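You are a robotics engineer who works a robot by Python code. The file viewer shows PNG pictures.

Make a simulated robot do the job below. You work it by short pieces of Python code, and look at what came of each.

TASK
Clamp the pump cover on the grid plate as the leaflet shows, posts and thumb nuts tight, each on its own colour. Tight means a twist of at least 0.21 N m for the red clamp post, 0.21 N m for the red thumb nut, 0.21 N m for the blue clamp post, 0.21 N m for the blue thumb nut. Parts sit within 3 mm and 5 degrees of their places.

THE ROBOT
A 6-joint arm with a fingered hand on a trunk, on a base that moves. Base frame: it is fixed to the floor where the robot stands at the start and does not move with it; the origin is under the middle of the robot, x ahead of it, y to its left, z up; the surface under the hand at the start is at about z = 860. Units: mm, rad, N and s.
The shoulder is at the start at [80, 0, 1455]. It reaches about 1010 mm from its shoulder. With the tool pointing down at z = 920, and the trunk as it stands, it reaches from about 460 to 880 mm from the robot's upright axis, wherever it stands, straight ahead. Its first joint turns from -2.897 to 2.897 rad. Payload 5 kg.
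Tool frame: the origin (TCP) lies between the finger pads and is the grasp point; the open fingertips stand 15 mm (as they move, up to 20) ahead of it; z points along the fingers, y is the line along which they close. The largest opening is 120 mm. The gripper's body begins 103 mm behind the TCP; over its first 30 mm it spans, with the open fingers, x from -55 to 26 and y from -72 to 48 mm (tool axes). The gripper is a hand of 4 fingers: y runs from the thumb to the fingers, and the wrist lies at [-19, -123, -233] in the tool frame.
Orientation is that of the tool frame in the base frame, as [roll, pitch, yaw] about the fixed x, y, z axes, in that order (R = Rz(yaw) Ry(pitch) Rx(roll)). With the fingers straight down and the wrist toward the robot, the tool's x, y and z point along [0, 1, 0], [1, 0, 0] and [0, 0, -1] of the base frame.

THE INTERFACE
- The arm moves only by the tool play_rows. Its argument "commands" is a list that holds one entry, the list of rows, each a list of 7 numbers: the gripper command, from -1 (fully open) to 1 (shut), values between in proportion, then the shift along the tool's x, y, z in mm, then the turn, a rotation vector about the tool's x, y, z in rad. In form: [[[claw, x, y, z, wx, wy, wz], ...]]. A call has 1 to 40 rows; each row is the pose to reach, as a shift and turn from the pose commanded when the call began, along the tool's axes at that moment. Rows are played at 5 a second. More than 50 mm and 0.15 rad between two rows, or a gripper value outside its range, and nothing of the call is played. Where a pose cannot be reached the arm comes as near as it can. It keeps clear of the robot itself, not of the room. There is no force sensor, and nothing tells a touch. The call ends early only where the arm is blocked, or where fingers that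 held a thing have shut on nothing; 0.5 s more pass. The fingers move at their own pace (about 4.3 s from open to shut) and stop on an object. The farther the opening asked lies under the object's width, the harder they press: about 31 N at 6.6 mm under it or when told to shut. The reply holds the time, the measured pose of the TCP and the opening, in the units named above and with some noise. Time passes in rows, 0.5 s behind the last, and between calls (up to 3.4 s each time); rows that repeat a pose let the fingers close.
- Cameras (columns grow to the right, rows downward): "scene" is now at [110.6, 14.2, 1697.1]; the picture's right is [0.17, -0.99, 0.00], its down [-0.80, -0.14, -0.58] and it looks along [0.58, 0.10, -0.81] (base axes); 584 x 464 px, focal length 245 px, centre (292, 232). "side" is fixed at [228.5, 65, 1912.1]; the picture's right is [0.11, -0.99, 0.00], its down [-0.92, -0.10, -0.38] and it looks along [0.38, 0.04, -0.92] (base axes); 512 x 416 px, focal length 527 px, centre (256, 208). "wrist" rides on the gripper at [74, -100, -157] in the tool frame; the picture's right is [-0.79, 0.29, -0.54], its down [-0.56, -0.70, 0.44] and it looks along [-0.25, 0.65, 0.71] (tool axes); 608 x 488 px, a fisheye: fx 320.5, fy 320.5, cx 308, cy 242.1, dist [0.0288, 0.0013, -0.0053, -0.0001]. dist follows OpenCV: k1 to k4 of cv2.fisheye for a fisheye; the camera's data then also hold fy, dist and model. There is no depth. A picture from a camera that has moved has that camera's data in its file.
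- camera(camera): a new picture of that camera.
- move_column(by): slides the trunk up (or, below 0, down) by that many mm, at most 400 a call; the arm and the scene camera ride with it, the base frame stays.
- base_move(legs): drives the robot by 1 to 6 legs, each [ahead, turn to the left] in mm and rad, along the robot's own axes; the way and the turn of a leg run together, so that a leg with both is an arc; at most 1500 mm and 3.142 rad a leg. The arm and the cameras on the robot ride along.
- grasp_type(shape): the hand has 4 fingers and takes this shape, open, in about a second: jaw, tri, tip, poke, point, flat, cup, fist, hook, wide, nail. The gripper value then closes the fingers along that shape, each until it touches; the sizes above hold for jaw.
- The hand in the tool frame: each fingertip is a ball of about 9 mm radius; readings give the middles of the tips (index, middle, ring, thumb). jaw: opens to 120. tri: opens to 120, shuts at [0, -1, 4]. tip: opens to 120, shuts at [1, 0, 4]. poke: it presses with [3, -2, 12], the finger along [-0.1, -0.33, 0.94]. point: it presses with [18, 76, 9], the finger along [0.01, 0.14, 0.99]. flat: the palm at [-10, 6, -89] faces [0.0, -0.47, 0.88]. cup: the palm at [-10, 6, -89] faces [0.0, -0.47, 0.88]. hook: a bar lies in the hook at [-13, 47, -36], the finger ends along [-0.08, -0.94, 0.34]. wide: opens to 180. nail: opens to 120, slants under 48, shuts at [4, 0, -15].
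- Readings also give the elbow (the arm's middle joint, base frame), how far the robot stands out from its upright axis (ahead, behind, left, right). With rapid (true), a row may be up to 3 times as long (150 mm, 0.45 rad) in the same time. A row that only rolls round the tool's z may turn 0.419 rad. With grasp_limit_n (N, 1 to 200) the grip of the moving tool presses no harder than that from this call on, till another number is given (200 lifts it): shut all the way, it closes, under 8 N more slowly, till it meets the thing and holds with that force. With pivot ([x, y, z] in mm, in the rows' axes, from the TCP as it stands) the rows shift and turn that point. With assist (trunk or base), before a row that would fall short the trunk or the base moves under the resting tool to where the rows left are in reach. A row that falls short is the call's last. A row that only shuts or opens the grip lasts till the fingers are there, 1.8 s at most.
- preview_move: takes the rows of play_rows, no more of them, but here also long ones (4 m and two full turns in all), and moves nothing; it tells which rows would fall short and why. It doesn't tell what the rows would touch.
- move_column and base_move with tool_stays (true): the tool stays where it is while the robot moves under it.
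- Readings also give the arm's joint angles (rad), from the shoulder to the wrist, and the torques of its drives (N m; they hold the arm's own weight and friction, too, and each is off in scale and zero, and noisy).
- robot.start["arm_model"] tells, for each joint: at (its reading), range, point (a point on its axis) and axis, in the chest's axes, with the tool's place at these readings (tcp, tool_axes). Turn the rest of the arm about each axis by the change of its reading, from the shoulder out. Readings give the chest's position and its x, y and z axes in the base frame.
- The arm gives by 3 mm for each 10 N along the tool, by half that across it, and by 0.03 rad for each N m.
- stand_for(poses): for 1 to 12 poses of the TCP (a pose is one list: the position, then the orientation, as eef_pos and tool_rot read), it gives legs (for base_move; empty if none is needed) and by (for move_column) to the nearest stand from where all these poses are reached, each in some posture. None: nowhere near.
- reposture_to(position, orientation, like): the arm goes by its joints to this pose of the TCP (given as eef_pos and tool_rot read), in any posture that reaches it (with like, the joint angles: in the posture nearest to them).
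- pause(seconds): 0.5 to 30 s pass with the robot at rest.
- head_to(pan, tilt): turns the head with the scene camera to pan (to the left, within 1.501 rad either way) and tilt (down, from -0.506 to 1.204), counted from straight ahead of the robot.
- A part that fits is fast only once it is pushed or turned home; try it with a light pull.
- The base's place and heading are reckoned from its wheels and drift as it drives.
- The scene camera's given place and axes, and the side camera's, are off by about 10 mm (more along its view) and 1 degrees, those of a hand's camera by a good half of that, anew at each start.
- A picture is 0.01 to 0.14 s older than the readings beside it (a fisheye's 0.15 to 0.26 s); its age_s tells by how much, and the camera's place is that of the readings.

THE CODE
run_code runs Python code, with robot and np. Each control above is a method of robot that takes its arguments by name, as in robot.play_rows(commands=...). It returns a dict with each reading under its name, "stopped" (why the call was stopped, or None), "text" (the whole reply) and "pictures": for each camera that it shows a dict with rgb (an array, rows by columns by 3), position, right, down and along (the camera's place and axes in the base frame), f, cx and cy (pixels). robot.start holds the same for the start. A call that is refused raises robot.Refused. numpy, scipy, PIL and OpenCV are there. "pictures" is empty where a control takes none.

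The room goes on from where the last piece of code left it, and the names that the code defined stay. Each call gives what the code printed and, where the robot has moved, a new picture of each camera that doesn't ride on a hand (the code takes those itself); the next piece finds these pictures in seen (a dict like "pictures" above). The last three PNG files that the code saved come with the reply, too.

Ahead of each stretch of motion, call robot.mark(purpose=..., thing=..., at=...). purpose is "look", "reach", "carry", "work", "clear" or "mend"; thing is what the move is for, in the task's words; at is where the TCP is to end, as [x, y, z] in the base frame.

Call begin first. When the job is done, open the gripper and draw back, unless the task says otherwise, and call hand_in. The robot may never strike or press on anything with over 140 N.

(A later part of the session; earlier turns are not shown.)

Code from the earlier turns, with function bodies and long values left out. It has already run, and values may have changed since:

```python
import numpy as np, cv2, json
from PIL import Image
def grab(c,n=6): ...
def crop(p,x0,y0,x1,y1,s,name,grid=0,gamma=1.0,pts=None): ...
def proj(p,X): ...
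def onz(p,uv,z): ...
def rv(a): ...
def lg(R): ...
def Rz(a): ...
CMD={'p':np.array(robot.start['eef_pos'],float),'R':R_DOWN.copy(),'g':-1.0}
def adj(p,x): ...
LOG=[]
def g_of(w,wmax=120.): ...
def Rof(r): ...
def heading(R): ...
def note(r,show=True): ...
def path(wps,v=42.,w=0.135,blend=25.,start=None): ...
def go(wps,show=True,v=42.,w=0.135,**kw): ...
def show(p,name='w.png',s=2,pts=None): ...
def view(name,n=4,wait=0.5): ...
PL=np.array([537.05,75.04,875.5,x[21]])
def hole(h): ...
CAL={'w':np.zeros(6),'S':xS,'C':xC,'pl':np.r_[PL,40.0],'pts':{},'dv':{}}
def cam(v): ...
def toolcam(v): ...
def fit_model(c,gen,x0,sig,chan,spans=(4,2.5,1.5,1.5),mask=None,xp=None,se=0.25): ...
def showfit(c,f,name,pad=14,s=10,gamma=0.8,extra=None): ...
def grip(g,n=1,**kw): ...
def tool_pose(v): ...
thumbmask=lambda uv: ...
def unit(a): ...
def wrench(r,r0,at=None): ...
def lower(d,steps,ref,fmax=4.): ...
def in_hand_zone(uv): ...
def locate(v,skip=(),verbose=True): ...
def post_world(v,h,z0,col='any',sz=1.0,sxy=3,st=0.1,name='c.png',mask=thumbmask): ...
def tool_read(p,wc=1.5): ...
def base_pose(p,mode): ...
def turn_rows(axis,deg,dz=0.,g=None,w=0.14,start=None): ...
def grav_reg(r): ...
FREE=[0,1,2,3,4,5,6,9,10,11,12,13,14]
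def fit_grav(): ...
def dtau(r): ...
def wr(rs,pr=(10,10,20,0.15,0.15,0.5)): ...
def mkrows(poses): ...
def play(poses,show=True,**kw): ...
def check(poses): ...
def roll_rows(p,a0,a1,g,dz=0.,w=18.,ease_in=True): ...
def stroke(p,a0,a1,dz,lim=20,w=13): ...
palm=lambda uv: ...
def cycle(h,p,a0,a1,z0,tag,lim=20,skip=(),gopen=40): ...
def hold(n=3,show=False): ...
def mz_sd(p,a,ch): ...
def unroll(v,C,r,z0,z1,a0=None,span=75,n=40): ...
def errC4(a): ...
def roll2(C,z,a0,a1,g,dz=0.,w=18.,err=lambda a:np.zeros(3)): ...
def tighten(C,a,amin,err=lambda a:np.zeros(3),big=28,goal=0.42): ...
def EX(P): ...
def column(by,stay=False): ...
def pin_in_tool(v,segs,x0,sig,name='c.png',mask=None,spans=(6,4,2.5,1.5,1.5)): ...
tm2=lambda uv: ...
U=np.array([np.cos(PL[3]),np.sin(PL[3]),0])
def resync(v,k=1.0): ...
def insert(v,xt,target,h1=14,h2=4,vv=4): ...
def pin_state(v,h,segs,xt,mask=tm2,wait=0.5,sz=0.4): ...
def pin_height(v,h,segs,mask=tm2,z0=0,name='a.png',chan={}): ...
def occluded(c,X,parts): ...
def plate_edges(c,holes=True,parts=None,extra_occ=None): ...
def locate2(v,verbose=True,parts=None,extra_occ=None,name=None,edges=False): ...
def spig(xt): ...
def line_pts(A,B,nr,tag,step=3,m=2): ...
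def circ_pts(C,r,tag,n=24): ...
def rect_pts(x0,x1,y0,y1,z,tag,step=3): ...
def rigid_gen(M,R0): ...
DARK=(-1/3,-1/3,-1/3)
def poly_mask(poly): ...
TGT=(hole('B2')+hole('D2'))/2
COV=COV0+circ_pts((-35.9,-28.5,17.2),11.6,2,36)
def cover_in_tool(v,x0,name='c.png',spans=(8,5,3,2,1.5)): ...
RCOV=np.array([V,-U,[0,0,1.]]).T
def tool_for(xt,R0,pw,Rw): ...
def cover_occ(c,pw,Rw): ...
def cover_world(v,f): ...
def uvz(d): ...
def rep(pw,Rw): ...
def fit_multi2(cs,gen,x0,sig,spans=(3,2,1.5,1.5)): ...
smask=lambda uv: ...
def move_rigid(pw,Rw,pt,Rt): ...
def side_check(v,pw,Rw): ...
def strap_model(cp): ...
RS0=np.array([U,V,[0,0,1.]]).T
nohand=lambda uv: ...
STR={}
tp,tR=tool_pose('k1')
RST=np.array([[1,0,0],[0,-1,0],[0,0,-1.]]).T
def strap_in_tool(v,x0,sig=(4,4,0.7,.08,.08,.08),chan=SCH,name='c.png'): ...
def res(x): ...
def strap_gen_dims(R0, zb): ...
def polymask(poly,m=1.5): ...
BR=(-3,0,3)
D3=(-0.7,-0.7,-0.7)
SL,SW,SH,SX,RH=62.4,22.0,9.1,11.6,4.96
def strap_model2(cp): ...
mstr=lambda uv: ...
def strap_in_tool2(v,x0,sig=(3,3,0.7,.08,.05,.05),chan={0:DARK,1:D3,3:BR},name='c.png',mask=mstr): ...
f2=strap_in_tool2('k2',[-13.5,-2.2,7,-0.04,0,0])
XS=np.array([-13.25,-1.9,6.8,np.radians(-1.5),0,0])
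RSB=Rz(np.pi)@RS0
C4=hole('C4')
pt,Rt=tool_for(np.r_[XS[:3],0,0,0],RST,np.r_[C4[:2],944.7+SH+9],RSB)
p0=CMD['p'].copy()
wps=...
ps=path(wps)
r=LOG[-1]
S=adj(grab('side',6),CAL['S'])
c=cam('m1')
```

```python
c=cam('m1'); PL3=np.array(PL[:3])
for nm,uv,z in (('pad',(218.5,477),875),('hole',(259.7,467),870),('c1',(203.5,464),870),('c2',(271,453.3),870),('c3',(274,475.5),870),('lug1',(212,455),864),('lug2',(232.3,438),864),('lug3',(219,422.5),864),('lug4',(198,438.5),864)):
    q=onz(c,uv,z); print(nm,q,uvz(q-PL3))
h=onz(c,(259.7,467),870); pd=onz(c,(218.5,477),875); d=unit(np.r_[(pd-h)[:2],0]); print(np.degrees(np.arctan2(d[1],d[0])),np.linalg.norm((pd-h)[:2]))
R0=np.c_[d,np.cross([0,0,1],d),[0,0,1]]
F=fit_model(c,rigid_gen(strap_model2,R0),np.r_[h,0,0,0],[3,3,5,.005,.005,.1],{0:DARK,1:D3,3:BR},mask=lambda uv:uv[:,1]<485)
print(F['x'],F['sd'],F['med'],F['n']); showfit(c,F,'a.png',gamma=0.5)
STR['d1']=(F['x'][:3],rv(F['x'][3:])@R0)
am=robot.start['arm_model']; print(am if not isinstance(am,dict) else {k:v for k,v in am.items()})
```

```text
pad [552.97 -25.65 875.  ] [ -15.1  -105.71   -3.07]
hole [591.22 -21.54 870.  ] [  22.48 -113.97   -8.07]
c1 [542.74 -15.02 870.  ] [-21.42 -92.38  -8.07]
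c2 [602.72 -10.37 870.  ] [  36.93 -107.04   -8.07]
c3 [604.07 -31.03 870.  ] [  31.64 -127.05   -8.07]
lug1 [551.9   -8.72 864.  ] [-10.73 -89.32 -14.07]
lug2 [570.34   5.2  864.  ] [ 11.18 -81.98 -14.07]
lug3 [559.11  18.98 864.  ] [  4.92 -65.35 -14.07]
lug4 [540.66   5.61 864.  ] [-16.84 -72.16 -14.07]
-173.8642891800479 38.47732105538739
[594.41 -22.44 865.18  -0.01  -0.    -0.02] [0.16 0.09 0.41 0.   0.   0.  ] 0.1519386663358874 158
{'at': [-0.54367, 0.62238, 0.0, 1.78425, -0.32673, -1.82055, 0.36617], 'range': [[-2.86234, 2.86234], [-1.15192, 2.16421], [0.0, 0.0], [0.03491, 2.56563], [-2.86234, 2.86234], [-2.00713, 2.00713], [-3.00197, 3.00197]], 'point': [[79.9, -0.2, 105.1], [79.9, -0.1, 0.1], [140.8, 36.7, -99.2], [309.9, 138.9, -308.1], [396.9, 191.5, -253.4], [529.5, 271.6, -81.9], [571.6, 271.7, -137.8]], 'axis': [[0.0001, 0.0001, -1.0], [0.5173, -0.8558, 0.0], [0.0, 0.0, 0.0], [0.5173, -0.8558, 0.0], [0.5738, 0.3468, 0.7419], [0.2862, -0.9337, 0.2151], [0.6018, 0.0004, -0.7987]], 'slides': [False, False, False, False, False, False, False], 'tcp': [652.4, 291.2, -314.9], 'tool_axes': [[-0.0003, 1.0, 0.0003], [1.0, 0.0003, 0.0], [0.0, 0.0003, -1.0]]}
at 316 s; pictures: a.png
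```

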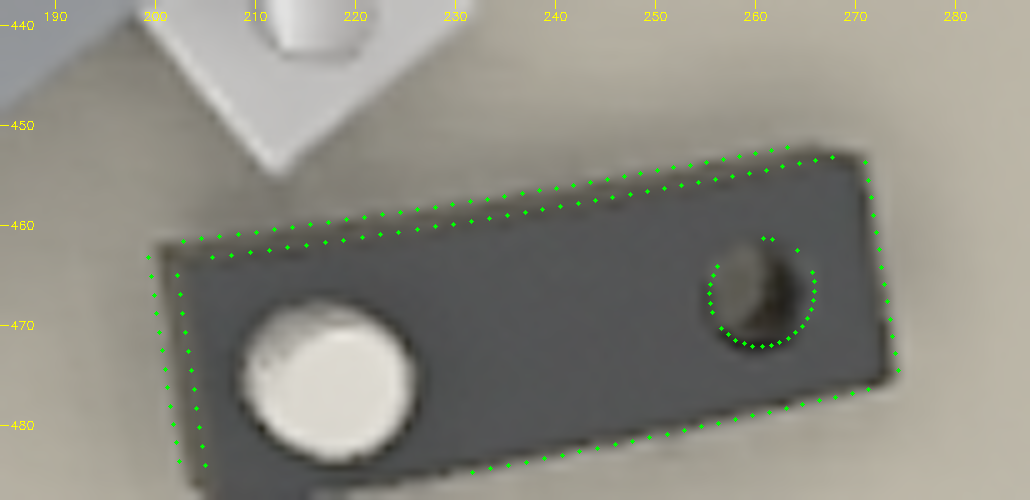

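```python
LOG[-1]['cmd_p']=CMD['p'].copy(); LOG[-1]['cmd_R']=CMD['R'].copy()
CAL['dv'].pop('m1',None)
locate2('m1',extra_occ=cover_occ(cam('m1'),TGT+[0,0,35],RCOV),name='w.png')
c=cam('m1')
for nm,uv,z in (('pad',(218.5,477),874),('hole',(259.7,467),869),('c1',(203.5,464),869),('c2',(271,453.3),869),('c3',(274,475.5),869),('lug1',(212,455),864),('lug2',(232.3,438),864),('lug3',(219,422.5),864),('lug4',(198,438.5),864),('screw',(216,438.5),868),('platecorner',(284.5,367.5),878),('rackcorner',(338,388),883)):
    q=onz(c,uv,z); print(nm,q,uvz(q-PL3))
h=onz(c,(259.7,467),869); pd=onz(c,(218.5,477),874); d=unit(np.r_[(pd-h)[:2],0]); print(np.degrees(np.arctan2(d[1],d[0])),np.linalg.norm((pd-h)[:2]))
R0=np.c_[d,np.cross([0,0,1],d),[0,0,1]]
F=fit_model(c,rigid_gen(strap_model2,R0),np.r_[h,0,0,0],[3,3,5,.005,.005,.1],{0:DARK,1:D3,3:BR},mask=lambda uv:uv[:,1]<485)
print(F['x'],F['sd'],F['med'],F['n'])
STR['d1']=(F['x'][:3],rv(F['x'][3:])@R0); print(tool_pose('m1'),CMD)
```

```text
m1 dv [ 2.62 -3.19  0.26] [ -3.04  -1.   -48.25] 169 med 0.32
pad [559.09 -60.99 874.  ] [ -20.53 -141.16   -4.07]
hole [597.26 -69.22 869.  ] [  13.05 -161.1    -9.07]
c1 [552.61 -47.48 869.  ] [ -22.38 -126.29   -9.07]
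c2 [611.9  -62.14 869.  ] [  29.18 -159.04   -9.07]
c3 [606.63 -82.47 869.  ] [  17.71 -176.64   -9.07]
lug1 [563.2  -44.08 864.  ] [ -11.25 -126.44  -14.07]
lug2 [585.31 -36.58 864.  ] [  12.09 -126.35  -14.07]
lug3 [578.9 -19.8 864. ] [  11.35 -108.4   -14.07]
lug4 [556.95 -26.76 864.  ] [ -11.68 -108.03  -14.07]
screw [570.51 -31.12 868.  ] [  -0.21 -116.47  -10.07]
platecorner [649.81   7.75 878.  ] [  87.34 -104.83   -0.07]
rackcorner [695.77 -30.37 883.  ] [ 118.8  -155.58    4.93]
167.8297110070424 39.05279345474237
[598.6  -69.76 868.11  -0.01  -0.    -0.02] [0.13 0.14 0.41 0.   0.   0.  ] 0.14893060478452297 158
(array([622.73,  38.36, 975.07]), array([[-0.72,  0.69,  0.01],
       [ 0.69,  0.72, -0.  ],
       [-0.01,  0.  , -1.  ]])) {'p': array([620. ,  41.3, 974.9]), 'R': array([[-0.75,  0.66,  0.01],
       [ 0.66,  0.75,  0.  ],
       [-0.  ,  0.01, -1.  ]]), 'g': np.float64(1.0)}
at 316 s; pictures: w.png
```

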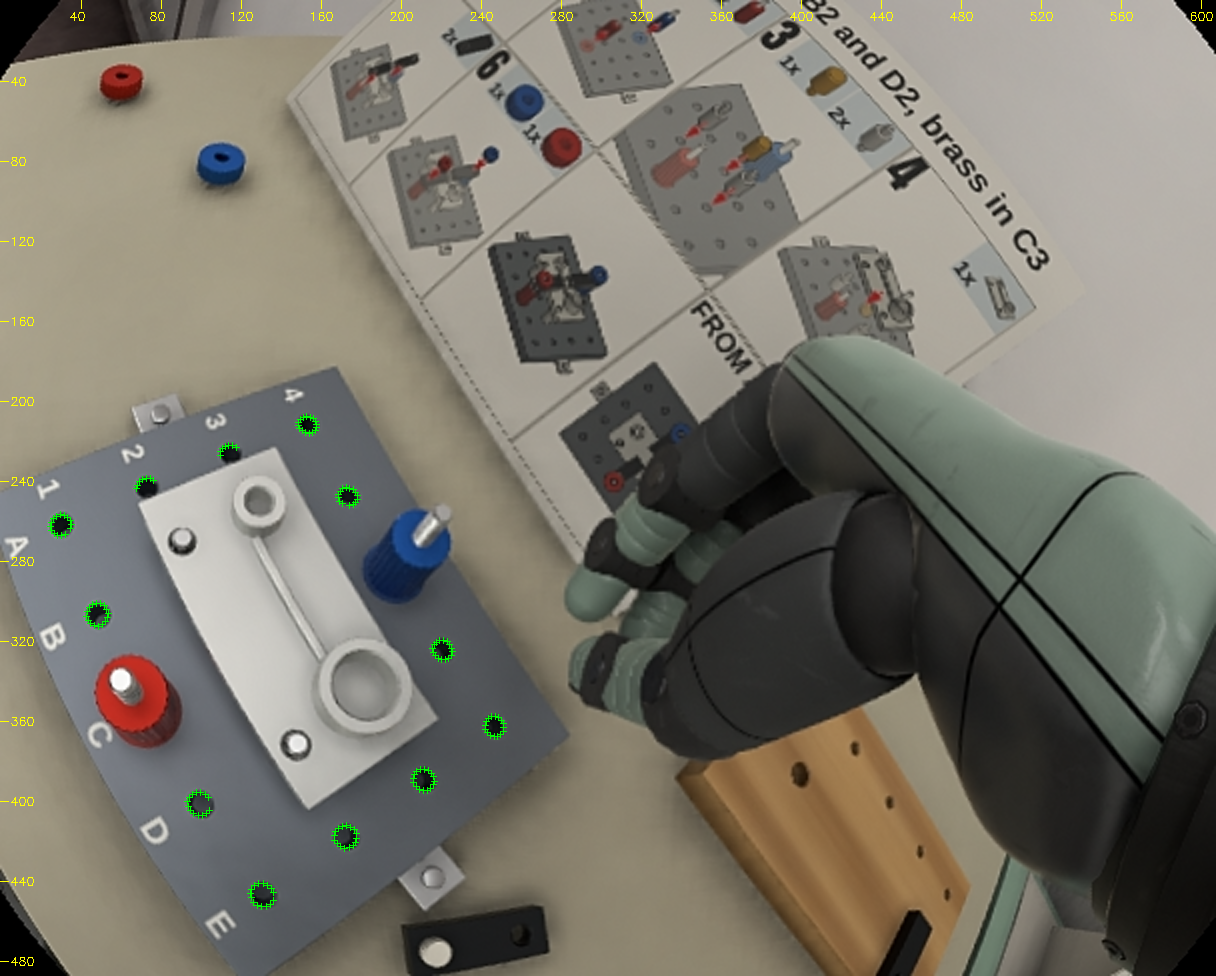

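```python
robot.mark(purpose='mend',thing='clamp strap',at=[578.5,-65.0,870.0])
r=note(robot.grasp_type(shape='nail')); CMD['g']=-1.0; print(r['fingertips'],r['finger_gap'])
r=grip(g_of(32),n=2,grasp_limit_n=5); print(r['fingertips'],r['finger_gap'])
view('m2'); print(LOG[-1]['fingertips'],LOG[-1]['finger_gap'])
locate2('m2',extra_occ=cover_occ(cam('m2'),TGT+[0,0,35],RCOV)); c=cam('m2'); show(c,'w.png'); crop(c,240,200,440,400,6,'a.png',10,0.7)
S=adj(grab('side',6),CAL['S']); crop(S,250,150,350,250,11,'s.png',10,0.8)
tp,tR=tool_pose('m2'); print(tp,heading(tR),lg(tR@CMD['R'].T))
```

```text
t=317.2 pos=[620.1  41.2 974.9] err=[ 0.1 -0.1  0. ] head=49.0 rerr(mrad)=[-0.  0.  1.] gap=110.8 tau=[-0.56 12.61 11.49  1.46  1.06  0.  ] chest=[-0.0, 0.2, 1517.9] stop=None
[[1.9, 65.7, 4.3], [-11.7, -4.7, -55.4], [-32.5, -7.6, -66.3], [0.3, -64.2, 3.8]] 110.8
t=319.9 pos=[620.1  41.3 974.8] err=[ 0.1  0.  -0.1] head=49.1 rerr(mrad)=[-1.41 -0.1   2.  ] gap=32.8 tau=[-0.62 12.87 11.27  1.42  1.11 -0.07] chest=[-0.0, 0.2, 1517.9] stop=None
[[3.1, 26.0, -15.2], [-12.4, -4.4, -54.9], [-32.8, -7.4, -65.8], [3.5, -25.7, -16.1]] 32.8
t=320.4 pos=[620.1  41.2 974.9] err=[ 0.1 -0.1  0. ] head=49.1 rerr(mrad)=[-1.41 -0.1   2.  ] gap=32.4 tau=[-0.45 12.85 11.07  1.38  1.04 -0.08] chest=[-0.0, 0.2, 1517.9] stop=None
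[[2.8, 24.6, -15.0], [-12.4, -4.4, -54.9], [-33.3, -8.2, -65.0], [3.5, -25.7, -16.1]] 32.4
m2 dv [ 0.68  0.61 -0.26] [-0.72 -0.71  0.8 ] 173 med 0.36
[620.84  42.13 974.55] 49.07996023025066 [-0. -0.  0.]
at 320 s; pictures: scene, side, w.png, a.png, s.png
```

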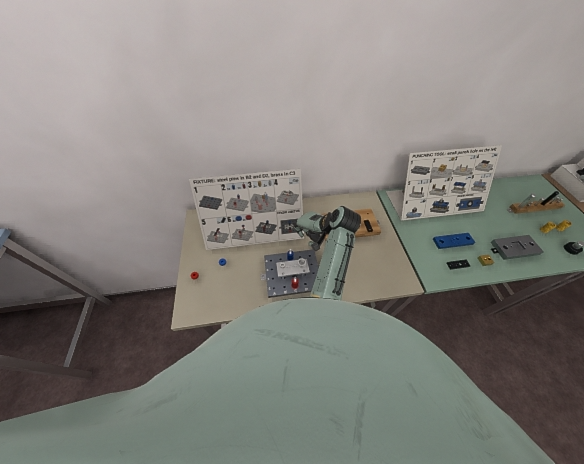

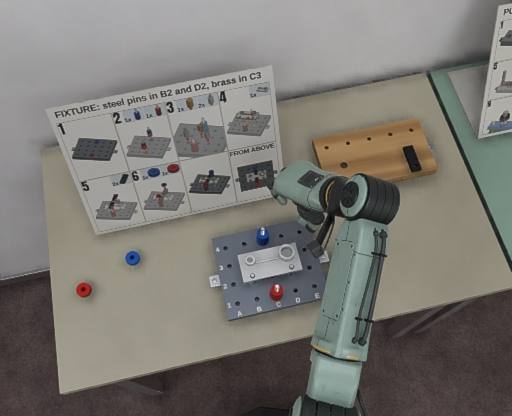

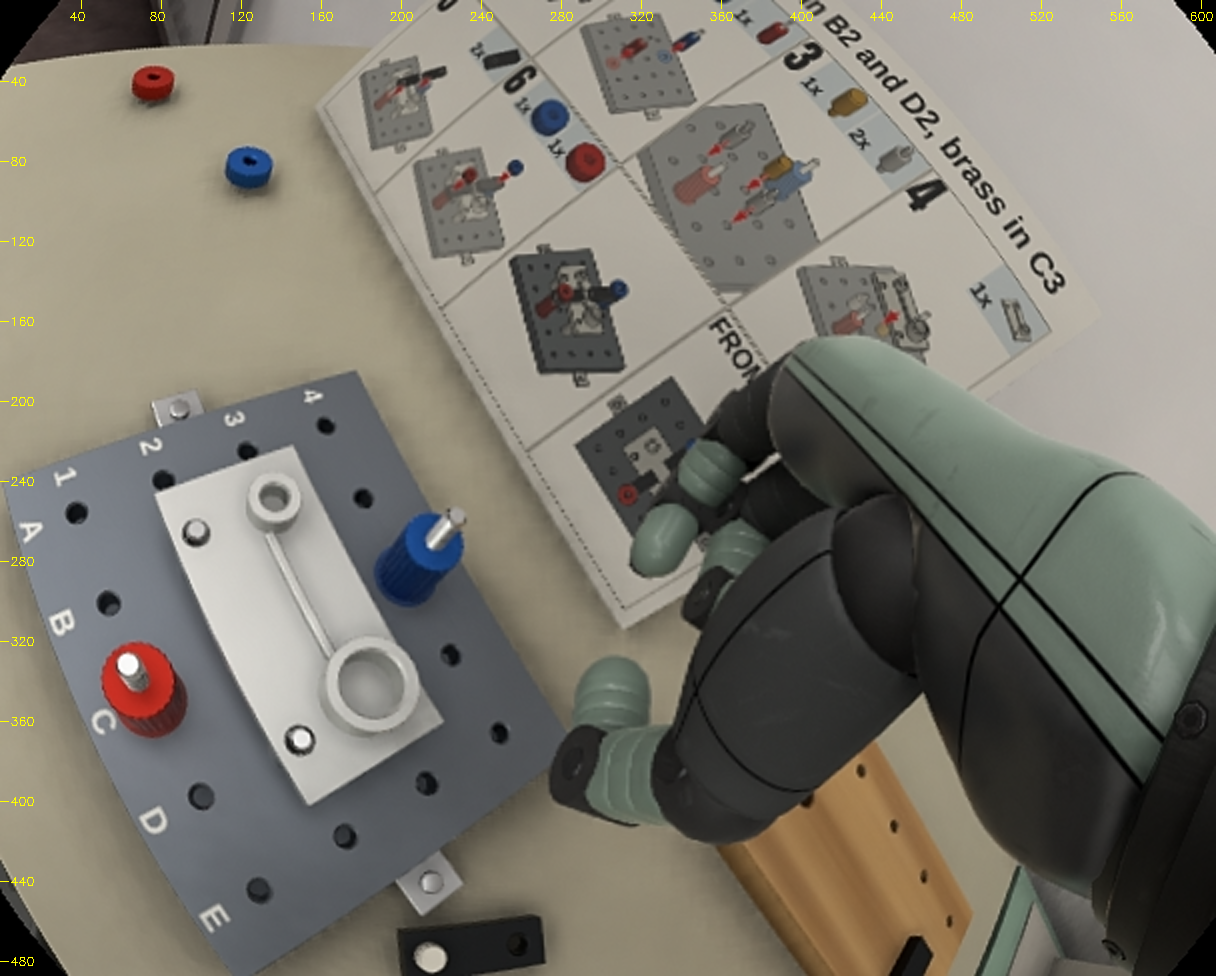

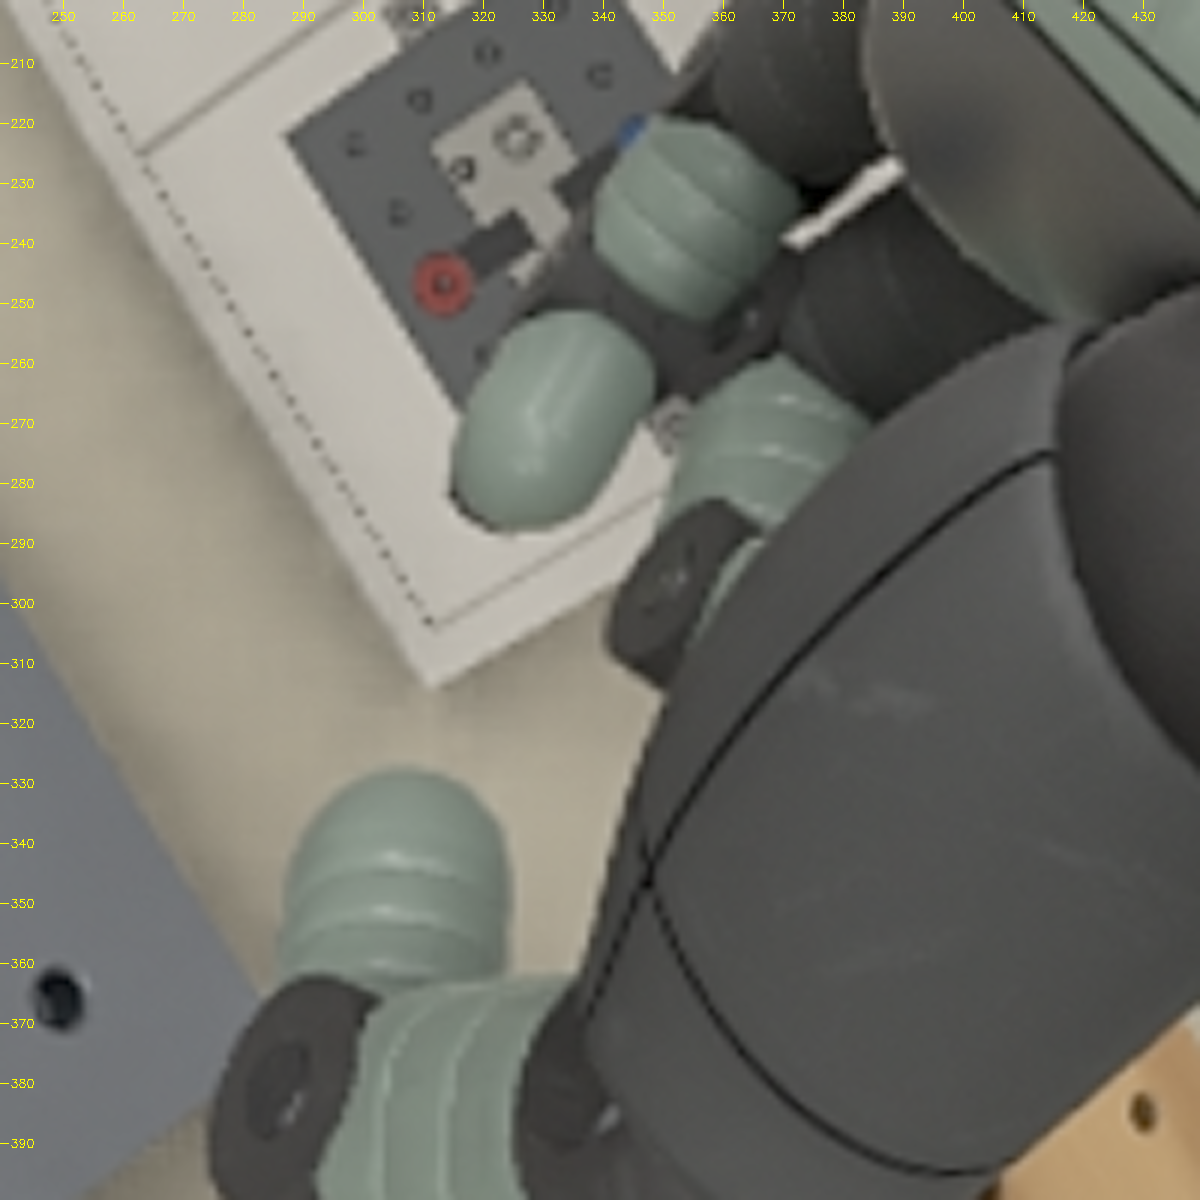

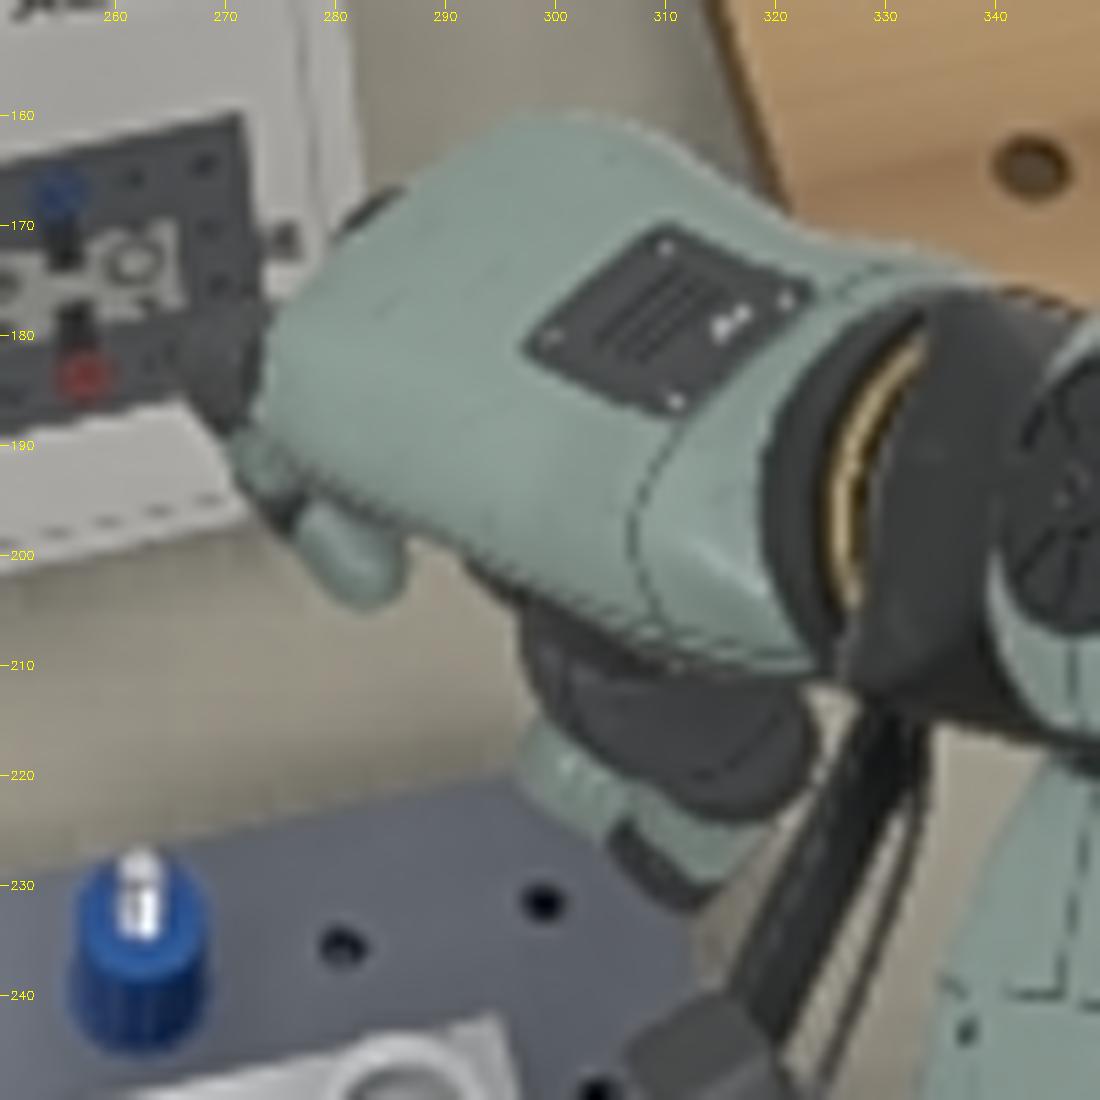

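```python
for r in LOG[-32:]: print(r['t'],r['eef_pos'],np.round(r['cmd_p'],1),round(float(r['g']),2),r['finger_gap'],r['fingertips'][0],r['fingertips'][1],r['fingertips'][3],wr(r)[:3].round(1))
print(COV)
c=toolcam('m2')
def ballpts(c,C,r,n=30):
    d=unit(np.array(C)-c['position']); a=unit(np.cross(d,[1,0,0])); b=np.cross(d,a); t=np.linspace(0,2*np.pi,n,endpoint=False)[:,None]
    return proj(c,np.array(C)+r*(a*np.cos(t)+b*np.sin(t)))
a=crop(c,280,240,360,370,9,None,10,0.8)
for C in ((3,25.5,-15.1),(3.5,-25.7,-16.1)):
    for q in ballpts(c,C,9): cv2.circle(a,(int((q[0]-280+.5)*9),int((q[1]-240+.5)*9)),2,(255,0,255),-1)
c=toolcam('k2'); b=crop(c,270,250,350,380,9,None,10,0.7)
for C in ((11.9,15.9,4.4),(-11,16.2,4.6),(-0.5,-20,4.3)):
    for q in ballpts(c,C,9): cv2.circle(b,(int((q[0]-270+.5)*9),int((q[1]-250+.5)*9)),2,(255,0,255),-1)
Image.fromarray(np.hstack([a,b])).save('a.png')
```

```text
0), (array([60.,  4.,  0.]), array([0., 1., 0.]), array([1., 0., 0.]), 0), (array([60.,  7.,  0.]), array([0., 1., 0.]), array([1., 0., 0.]), 0), (array([-35.4,   0. ,  -0.8]), array([-0.,  1.,  0.]), array([1., 0., 0.]), 1), (array([-35.56,   1.19,  -0.8 ]), array([-0.26,  0.97,  0.  ]), array([0.97, 0.26, 0.  ]), 1), (array([-36.02,   2.3 ,  -0.8 ]), array([-0.5 ,  0.87,  0.  ]), array([0.87, 0.5 , 0.  ]), 1), (array([-36.75,   3.25,  -0.8 ]), array([-0.71,  0.71,  0.  ]), array([0.71, 0.71, 0.  ]), 1), (array([-37.7 ,   3.98,  -0.8 ]), array([-0.87,  0.5 ,  0.  ]), array([0.5 , 0.87, 0.  ]), 1), (array([-38.81,   4.44,  -0.8 ]), array([-0.97,  0.26,  0.  ]), array([0.26, 0.97, 0.  ]), 1), (array([-40. ,   4.6,  -0.8]), array([-1.,  0.,  0.]), array([0., 1., 0.]), 1), (array([-41.19,   4.44,  -0.8 ]), array([-0.97, -0.26,  0.  ]), array([-0.26,  0.97,  0.  ]), 1), (array([-42.3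 ,   3.98,  -0.8 ]), array([-0.87, -0.5 ,  0.  ]), array([-0.5 ,  0.87,  0.  ]), 1), (array([-43.25,   3.25,  -0.8 ]), array([-0.71, -0.71,  0.  ]), array([-0.71,  0.71,  0.  ]), 1), (array([-43.98,   2.3 ,  -0.8 ]), array([-0.5 , -0.87,  0.  ]), array([-0.87,  0.5 ,  0.  ]), 1), (array([-44.44,   1.19,  -0.8 ]), array([-0.26, -0.97,  0.  ]), array([-0.97,  0.26,  0.  ]), 1), (array([-44.6,   0. ,  -0.8]), array([-0., -1.,  0.]), array([-1.,  0.,  0.]), 1), (array([-44.44,  -1.19,  -0.8 ]), array([ 0.26, -0.97,  0.  ]), array([-0.97, -0.26,  0.  ]), 1), (array([-43.98,  -2.3 ,  -0.8 ]), array([ 0.5 , -0.87,  0.  ]), array([-0.87, -0.5 ,  0.  ]), 1), (array([-43.25,  -3.25,  -0.8 ]), array([ 0.71, -0.71,  0.  ]), array([-0.71, -0.71,  0.  ]), 1), (array([-42.3 ,  -3.98,  -0.8 ]), array([ 0.87, -0.5 ,  0.  ]), array([-0.5 , -0.87,  0.  ]), 1), (array([-41.19,  -4.44,  -0.8 ]), array([ 0.97, -0.26,  0.  ]), array([-0.26, -0.97,  0.  ]), 1), (array([-40. ,  -4.6,  -0.8]), array([ 1., -0.,  0.]), array([-0., -1.,  0.]), 1), (array([-38.81,  -4.44,  -0.8 ]), array([0.97, 0.26, 0.  ]), array([ 0.26, -0.97,  0.  ]), 1), (array([-37.7 ,  -3.98,  -0.8 ]), array([0.87, 0.5 , 0.  ]), array([ 0.5 , -0.87,  0.  ]), 1), (array([-36.75,  -3.25,  -0.8 ]), array([0.71, 0.71, 0.  ]), array([ 0.71, -0.71,  0.  ]), 1), (array([-36.02,  -2.3 ,  -0.8 ]), array([0.5 , 0.87, 0.  ]), array([ 0.87, -0.5 ,  0.  ]), 1), (array([-35.56,  -1.19,  -0.8 ]), array([0.26, 0.97, 0.  ]), array([ 0.97, -0.26,  0.  ]), 1), (array([44.6,  0. , -0.8]), array([-0.,  1.,  0.]), array([1., 0., 0.]), 1), (array([44.44,  1.19, -0.8 ]), array([-0.26,  0.97,  0.  ]), array([0.97, 0.26, 0.  ]), 1), (array([43.98,  2.3 , -0.8 ]), array([-0.5 ,  0.87,  0.  ]), array([0.87, 0.5 , 0.  ]), 1), (array([43.25,  3.25, -0.8 ]),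 array([-0.71,  0.71,  0.  ]), array([0.71, 0.71, 0.  ]), 1), (array([42.3 ,  3.98, -0.8 ]), array([-0.87,  0.5 ,  0.  ]), array([0.5 , 0.87, 0.  ]), 1), (array([41.19,  4.44, -0.8 ]), array([-0.97,  0.26,  0.  ]), array([0.26, 0.97, 0.  ]), 1), (array([40. ,  4.6, -0.8]), array([-1.,  0.,  0.]), array([0., 1., 0.]), 1), (array([38.81,  4.44, -0.8 ]), array([-0.97, -0.26,  0.  ]), array([-0.26,  0.97,  0.  ]), 1), (array([37.7 ,  3.98, -0.8 ]), array([-0.87, -0.5 ,  0.  ]), array([-0.5 ,  0.87,  0.  ]), 1), (array([36.75,  3.25, -0.8 ]), array([-0.71, -0.71,  0.  ]), array([-0.71,  0.71,  0.  ]), 1), (array([36.02,  2.3 , -0.8 ]), array([-0.5 , -0.87,  0.  ]), array([-0.87,  0.5 ,  0.  ]), 1), (array([35.56,  1.19, -0.8 ]), array([-0.26, -0.97,  0.  ]), array([-0.97,  0.26,  0.  ]), 1), (array([35.4,  0. , -0.8]), array([-0., -1.,  0.]), array([-1.,  0.,  0.]), 1), (array([35.56, -1.19, -0.8 ]), array([ 0.26, -0.97,  0.  ]), array([-0.97, -0.26,  0.  ]), 1), (array([36.02, -2.3 , -0.8 ]), array([ 0.5 , -0.87,  0.  ]), array([-0.87, -0.5 ,  0.  ]), 1), (array([36.75, -3.25, -0.8 ]), array([ 0.71, -0.71,  0.  ]), array([-0.71, -0.71,  0.  ]), 1), (array([37.7 , -3.98, -0.8 ]), array([ 0.87, -0.5 ,  0.  ]), array([-0.5 , -0.87,  0.  ]), 1), (array([38.81, -4.44, -0.8 ]), array([ 0.97, -0.26,  0.  ]), array([-0.26, -0.97,  0.  ]), 1), (array([40. , -4.6, -0.8]), array([ 1., -0.,  0.]), array([-0., -1.,  0.]), 1), (array([41.19, -4.44, -0.8 ]), array([0.97, 0.26, 0.  ]), array([ 0.26, -0.97,  0.  ]), 1), (array([42.3 , -3.98, -0.8 ]), array([0.87, 0.5 , 0.  ]), array([ 0.5 , -0.87,  0.  ]), 1), (array([43.25, -3.25, -0.8 ]), array([0.71, 0.71, 0.  ]), array([ 0.71, -0.71,  0.  ]), 1), (array([43.98, -2.3 , -0.8 ]), array([0.5 , 0.87, 0.  ]), array([ 0.87, -0.5 ,  0.  ]), 1),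 (array([44.44, -1.19, -0.8 ]), array([0.26, 0.97, 0.  ]), array([ 0.97, -0.26,  0.  ]), 1), (array([-24.3, -28.5,  17.2]), array([-0.,  1.,  0.]), array([1., 0., 0.]), 2), (array([-24.48, -26.49,  17.2 ]), array([-0.17,  0.98,  0.  ]), array([0.98, 0.17, 0.  ]), 2), (array([-25.  , -24.53,  17.2 ]), array([-0.34,  0.94,  0.  ]), array([0.94, 0.34, 0.  ]), 2), (array([-25.85, -22.7 ,  17.2 ]), array([-0.5 ,  0.87,  0.  ]), array([0.87, 0.5 , 0.  ]), 2), (array([-27.01, -21.04,  17.2 ]), array([-0.64,  0.77,  0.  ]), array([0.77, 0.64, 0.  ]), 2), (array([-28.44, -19.61,  17.2 ]), array([-0.77,  0.64,  0.  ]), array([0.64, 0.77, 0.  ]), 2), (array([-30.1 , -18.45,  17.2 ]), array([-0.87,  0.5 ,  0.  ]), array([0.5 , 0.87, 0.  ]), 2), (array([-31.93, -17.6 ,  17.2 ]), array([-0.94,  0.34,  0.  ]), array([0.34, 0.94, 0.  ]), 2), (array([-33.89, -17.08,  17.2 ]), array([-0.98,  0.17,  0.  ]), array([0.17, 0.98, 0.  ]), 2), (array([-35.9, -16.9,  17.2]), array([-1.,  0.,  0.]), array([0., 1., 0.]), 2), (array([-37.91, -17.08,  17.2 ]), array([-0.98, -0.17,  0.  ]), array([-0.17,  0.98,  0.  ]), 2), (array([-39.87, -17.6 ,  17.2 ]), array([-0.94, -0.34,  0.  ]), array([-0.34,  0.94,  0.  ]), 2), (array([-41.7 , -18.45,  17.2 ]), array([-0.87, -0.5 ,  0.  ]), array([-0.5 ,  0.87,  0.  ]), 2), (array([-43.36, -19.61,  17.2 ]), array([-0.77, -0.64,  0.  ]), array([-0.64,  0.77,  0.  ]), 2), (array([-44.79, -21.04,  17.2 ]), array([-0.64, -0.77,  0.  ]), array([-0.77,  0.64,  0.  ]), 2), (array([-45.95, -22.7 ,  17.2 ]), array([-0.5 , -0.87,  0.  ]), array([-0.87,  0.5 ,  0.  ]), 2), (array([-46.8 , -24.53,  17.2 ]), array([-0.34, -0.94,  0.  ]), array([-0.94,  0.34,  0.  ]), 2), (array([-47.32, -26.49,  17.2 ]), array([-0.17, -0.98,  0.  ]), array([-0.98,  0.17,  0.  ]), 2), (array([-47.5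, -28.5,  17.2]), array([-0., -1.,  0.]), array([-1.,  0.,  0.]), 2), (array([-47.32, -30.51,  17.2 ]), array([ 0.17, -0.98,  0.  ]), array([-0.98, -0.17,  0.  ]), 2), (array([-46.8 , -32.47,  17.2 ]), array([ 0.34, -0.94,  0.  ]), array([-0.94, -0.34,  0.  ]), 2), (array([-45.95, -34.3 ,  17.2 ]), array([ 0.5 , -0.87,  0.  ]), array([-0.87, -0.5 ,  0.  ]), 2), (array([-44.79, -35.96,  17.2 ]), array([ 0.64, -0.77,  0.  ]), array([-0.77, -0.64,  0.  ]), 2), (array([-43.36, -37.39,  17.2 ]), array([ 0.77, -0.64,  0.  ]), array([-0.64, -0.77,  0.  ]), 2), (array([-41.7 , -38.55,  17.2 ]), array([ 0.87, -0.5 ,  0.  ]), array([-0.5 , -0.87,  0.  ]), 2), (array([-39.87, -39.4 ,  17.2 ]), array([ 0.94, -0.34,  0.  ]), array([-0.34, -0.94,  0.  ]), 2), (array([-37.91, -39.92,  17.2 ]), array([ 0.98, -0.17,  0.  ]), array([-0.17, -0.98,  0.  ]), 2), (array([-35.9, -40.1,  17.2]), array([ 1., -0.,  0.]), array([-0., -1.,  0.]), 2), (array([-33.89, -39.92,  17.2 ]), array([0.98, 0.17, 0.  ]), array([ 0.17, -0.98,  0.  ]), 2), (array([-31.93, -39.4 ,  17.2 ]), array([0.94, 0.34, 0.  ]), array([ 0.34, -0.94,  0.  ]), 2), (array([-30.1 , -38.55,  17.2 ]), array([0.87, 0.5 , 0.  ]), array([ 0.5 , -0.87,  0.  ]), 2), (array([-28.44, -37.39,  17.2 ]), array([0.77, 0.64, 0.  ]), array([ 0.64, -0.77,  0.  ]), 2), (array([-27.01, -35.96,  17.2 ]), array([0.64, 0.77, 0.  ]), array([ 0.77, -0.64,  0.  ]), 2), (array([-25.85, -34.3 ,  17.2 ]), array([0.5 , 0.87, 0.  ]), array([ 0.87, -0.5 ,  0.  ]), 2), (array([-25.  , -32.47,  17.2 ]), array([0.34, 0.94, 0.  ]), array([ 0.94, -0.34,  0.  ]), 2), (array([-24.48, -30.51,  17.2 ]), array([0.17, 0.98, 0.  ]), array([ 0.98, -0.17,  0.  ]), 2)]
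at 320 s; pictures: a.png
```

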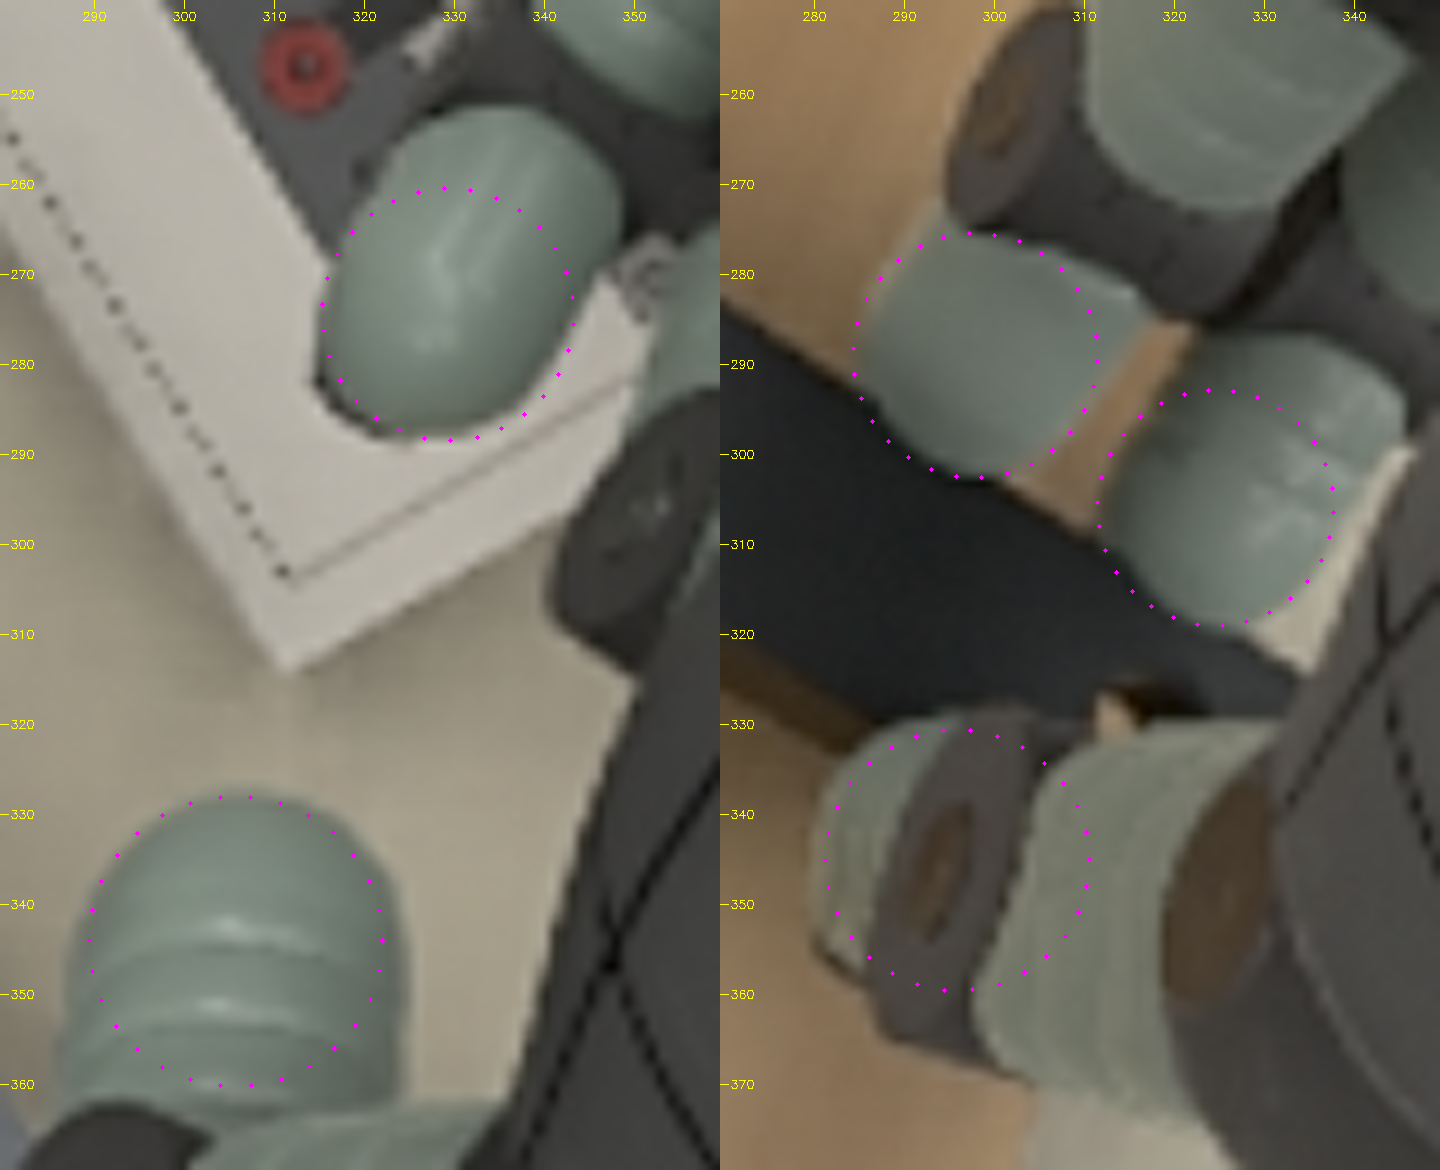

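```python
for r in LOG[-32:]: print(r['t'],r['eef_pos'],np.round(r['cmd_p'],1),round(float(r['g']),2),r['finger_gap'],r['fingertips'][0],r['fingertips'][1],r['fingertips'][3],wr(r)[:3].round(1))
c=toolcam('m2')
for uv in ((314.3,282.5),(322,288)):
    for z in (-8,-6,-4,-2): print(uv,z,onz(c,uv,z))
c=toolcam('k2')
for uv in ((279.3,354.5),(285,359.5)):
    for z in (9,11,13,15): print(uv,z,onz(c,uv,z))
```

```text
269.0 [525.2, 37.2, 894.8] [526.   36.1 892.6] 1.0 6.7 [11.2, 9.2, 3.9] [-10.3, 13.3, 4.3] [-0.4, -14.8, 4.1] [-0.   0.5  4.7]
270.7 [525.3, 38.1, 893.7] [526.   36.1 892.6] 0.5 36.5 [11.9, 28.8, 4.3] [-11.0, 25.7, 4.4] [-0.5, -25.3, 3.8] [-0.4  0.9  5.3]
272.3 [531.8, 20.4, 959.0] [532.2  20.9 960. ] 0.17 48.3 [10.4, 34.4, 5.0] [-11.0, 34.2, 5.4] [-0.6, -34.6, 2.6] [-0.2 -0.2  0.7]
275.6 [529.7, 21.3, 957.3] [532.2  20.9 960. ] 0.17 48.6 [10.4, 34.4, 5.0] [-11.0, 34.2, 5.4] [-1.3, -34.2, 3.1] [ 0.5 -0.   0.2]
279.1 [613.7, -191.3, 909.2] [ 614.4 -190.9  910. ] 0.17 48.6 [10.4, 34.4, 5.0] [-11.0, 34.2, 5.4] [-1.3, -34.2, 3.1] [-0.4  0.8  0.5]
279.6 [613.7, -191.3, 909.3] [ 614.4 -190.9  910. ] 0.17 48.6 [10.4, 34.4, 5.0] [-11.0, 34.2, 5.4] [-1.3, -34.2, 3.1] [ 0.4 -0.4 -0.2]
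280.9 [619.9, -122.1, 908.6] [ 622.2 -123.   910. ] 0.17 48.6 [10.4, 34.4, 5.0] [-11.0, 34.2, 5.4] [-1.3, -34.2, 3.1] [0.1 0.6 0. ]
281.4 [620.1, -122.1, 908.4] [ 622.2 -123.   910. ] 0.17 48.6 [10.4, 34.4, 5.0] [-11.0, 34.2, 5.4] [-1.3, -34.2, 3.1] [-0.1  0.  -0. ]
282.7 [620.0, -124.9, 889.1] [ 622.  -124.   887.2] 0.25 45.5 [11.4, 31.1, 4.3] [-11.6, 30.7, 4.3] [-0.5, -32.9, 2.7] [-0.8 -0.8  5.3]
284.8 [620.1, -125.0, 885.3] [ 622.  -124.   887.2] 1.0 25.0 [10.9, 21.0, 4.6] [-12.3, 20.7, 3.8] [-0.3, -22.4, 2.5] [-0.5  1.4  0.9]
286.4 [621.6, -123.5, 907.6] [ 622.  -124.   909.2] 1.0 22.9 [13.0, 20.5, 4.9] [-11.9, 22.0, 5.0] [0.7, -21.0, 3.0] [ 0.4  0.1 -2.1]
286.9 [621.4, -123.5, 907.4] [ 622.  -124.   909.2] 1.0 22.8 [13.0, 20.5, 4.9] [-11.9, 22.0, 5.0] [0.7, -21.0, 3.0] [ 0.2  0.  -2. ]
293.6 [554.0, 44.3, 951.7] [552.9  45.7 950.1] 1.0 23.2 [10.8, 21.6, 5.6] [-11.5, 20.9, 3.9] [0.7, -21.0, 3.0] [-0.1  0.4 -2.4]
294.1 [553.4, 44.7, 951.2] [552.9  45.7 950.1] 1.0 23.2 [10.8, 21.6, 5.6] [-11.5, 20.9, 3.9] [0.7, -21.0, 3.0] [ 0.1  0.2 -2.1]
294.9 [553.3, 44.9, 942.1] [553.3  45.4 944.6] 1.0 23.2 [10.8, 21.6, 5.6] [-11.5, 20.9, 3.9] [0.7, -21.0, 3.0] [ 0.   0.1 -2.7]
295.4 [553.4, 44.8, 942.2] [553.3  45.4 944.6] 1.0 23.2 [10.8, 21.6, 5.6] [-11.5, 20.9, 3.9] [0.7, -21.0, 3.0] [ 0.5  0.  -1.9]
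296.6 [553.1, 45.3, 935.3] [553.6  45.5 936.1] 1.0 22.9 [12.0, 20.4, 5.5] [-11.8, 21.6, 4.5] [0.5, -19.8, 3.5] [-0.2  0.6 -2.1]
297.7 [554.0, 45.4, 929.2] [553.6  45.5 928.1] 1.0 22.9 [11.8, 20.0, 4.6] [-11.8, 21.6, 4.5] [0.5, -19.8, 3.5] [1.4 0.8 2.1]
298.2 [554.0, 45.4, 929.2] [553.6  45.5 928.1] 1.0 22.9 [11.8, 20.0, 4.6] [-11.8, 21.6, 4.5] [0.5, -19.8, 3.5] [1.1 0.4 2.1]
300.0 [552.1, 44.9, 930.1] [553.6  45.5 930.6] 0.27 44.5 [12.6, 30.7, 4.8] [-10.9, 30.8, 5.3] [-0.8, -33.5, 3.0] [-0.2  0.3 -0.3]
301.4 [554.9, 39.2, 957.3] [556.2  37.9 958.6] 0.27 44.5 [12.6, 30.7, 4.8] [-10.9, 30.8, 5.3] [-0.8, -33.5, 3.0] [ 0.1  0.4 -0.2]
301.9 [554.5, 39.2, 957.3] [556.2  37.9 958.6] 0.27 44.5 [12.6, 30.7, 4.8] [-10.9, 30.8, 5.3] [-0.8, -33.5, 3.0] [-0.2  0.3  0.3]
307.6 [756.4, -74.6, 913.1] [755.4 -73.5 914. ] 0.37 38.0 [10.8, 28.6, 5.8] [-10.4, 28.6, 3.6] [0.3, -29.3, 3.7] [ 0.5  0.  -0.3]
308.1 [756.2, -74.7, 912.9] [755.4 -73.5 914. ] 0.37 38.0 [10.8, 28.6, 5.8] [-10.4, 28.6, 3.6] [0.3, -29.3, 3.7] [0.1 0.2 0.1]
309.3 [756.7, -75.2, 898.9] [754.6 -72.8 897.3] 0.47 31.1 [11.1, 23.9, 4.0] [-10.8, 24.9, 4.6] [0.0, -24.0, 3.2] [ 0.5 -0.3  4.4]
310.8 [754.3, -73.0, 898.6] [754.6 -72.8 897.3] 1.0 15.1 [11.9, 15.9, 4.4] [-11.5, 16.1, 4.1] [-0.5, -20.0, 4.3] [0.7 0.7 4.9]
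312.1 [754.0, -74.3, 915.5] [754.6 -72.8 917.3] 1.0 14.2 [11.9, 15.9, 4.4] [-10.7, 16.2, 5.1] [-0.5, -20.0, 4.3] [-0.6  0.1  0.1]
312.6 [754.2, -74.2, 915.5] [754.6 -72.8 917.3] 1.0 14.2 [11.9, 15.9, 4.4] [-10.7, 16.2, 5.1] [-0.5, -20.0, 4.3] [-0.3 -0.1 -0. ]
316.3 [620.0, 41.3, 974.9] [620.   41.3 974.9] 1.0 0.0 [10.8, 6.5, 4.9] [-11.9, 7.0, 4.8] [-0.3, -9.6, 4.8] [ 0.5  0.7 -0.8]
317.2 [620.1, 41.2, 974.9] [620.   41.3 974.9] 1.0 110.8 [1.9, 65.7, 4.3] [-11.7, -4.7, -55.4] [0.3, -64.2, 3.8] [ 0.5 -0.  -0. ]
319.9 [620.1, 41.3, 974.8] [620.   41.3 974.9] 0.47 32.8 [3.1, 26.0, -15.2] [-12.4, -4.4, -54.9] [3.5, -25.7, -16.1] [-0.2 -0.   0.5]
320.4 [620.1, 41.2, 974.9] [620.   41.3 974.9] 0.47 32.4 [2.8, 24.6, -15.0] [-12.4, -4.4, -54.9] [3.5, -25.7, -16.1] [-0.1  0.2  0.7]
(314.3, 282.5) -8 [ 7.83 18.76 -8.  ]
(314.3, 282.5) -6 [ 6.95 20.23 -6.  ]
(314.3, 282.5) -4 [ 6.06 21.69 -4.  ]
(314.3, 282.5) -2 [ 5.18 23.15 -2.  ]
(322, 288) -8 [ 1.37 18.51 -8.  ]
(322, 288) -6 [ 0.41 19.97 -6.  ]
(322, 288) -4 [-0.56 21.43 -4.  ]
(322, 288) -2 [-1.53 22.89 -2.  ]
(279.3, 354.5) 9 [  5.61 -28.95   9.  ]
(279.3, 354.5) 11 [  4.78 -28.18  11.  ]
(279.3, 354.5) 13 [  3.96 -27.41  13.  ]
(279.3, 354.5) 15 [  3.13 -26.64  15.  ]
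(285, 359.5) 9 [  0.9  -30.05   9.  ]
(285, 359.5) 11 [  0.03 -29.29  11.  ]
(285, 359.5) 13 [ -0.85 -28.53  13.  ]
(285, 359.5) 15 [ -1.73 -27.78  15.  ]
at 320 s; pictures: none, as the robot has not moved
```

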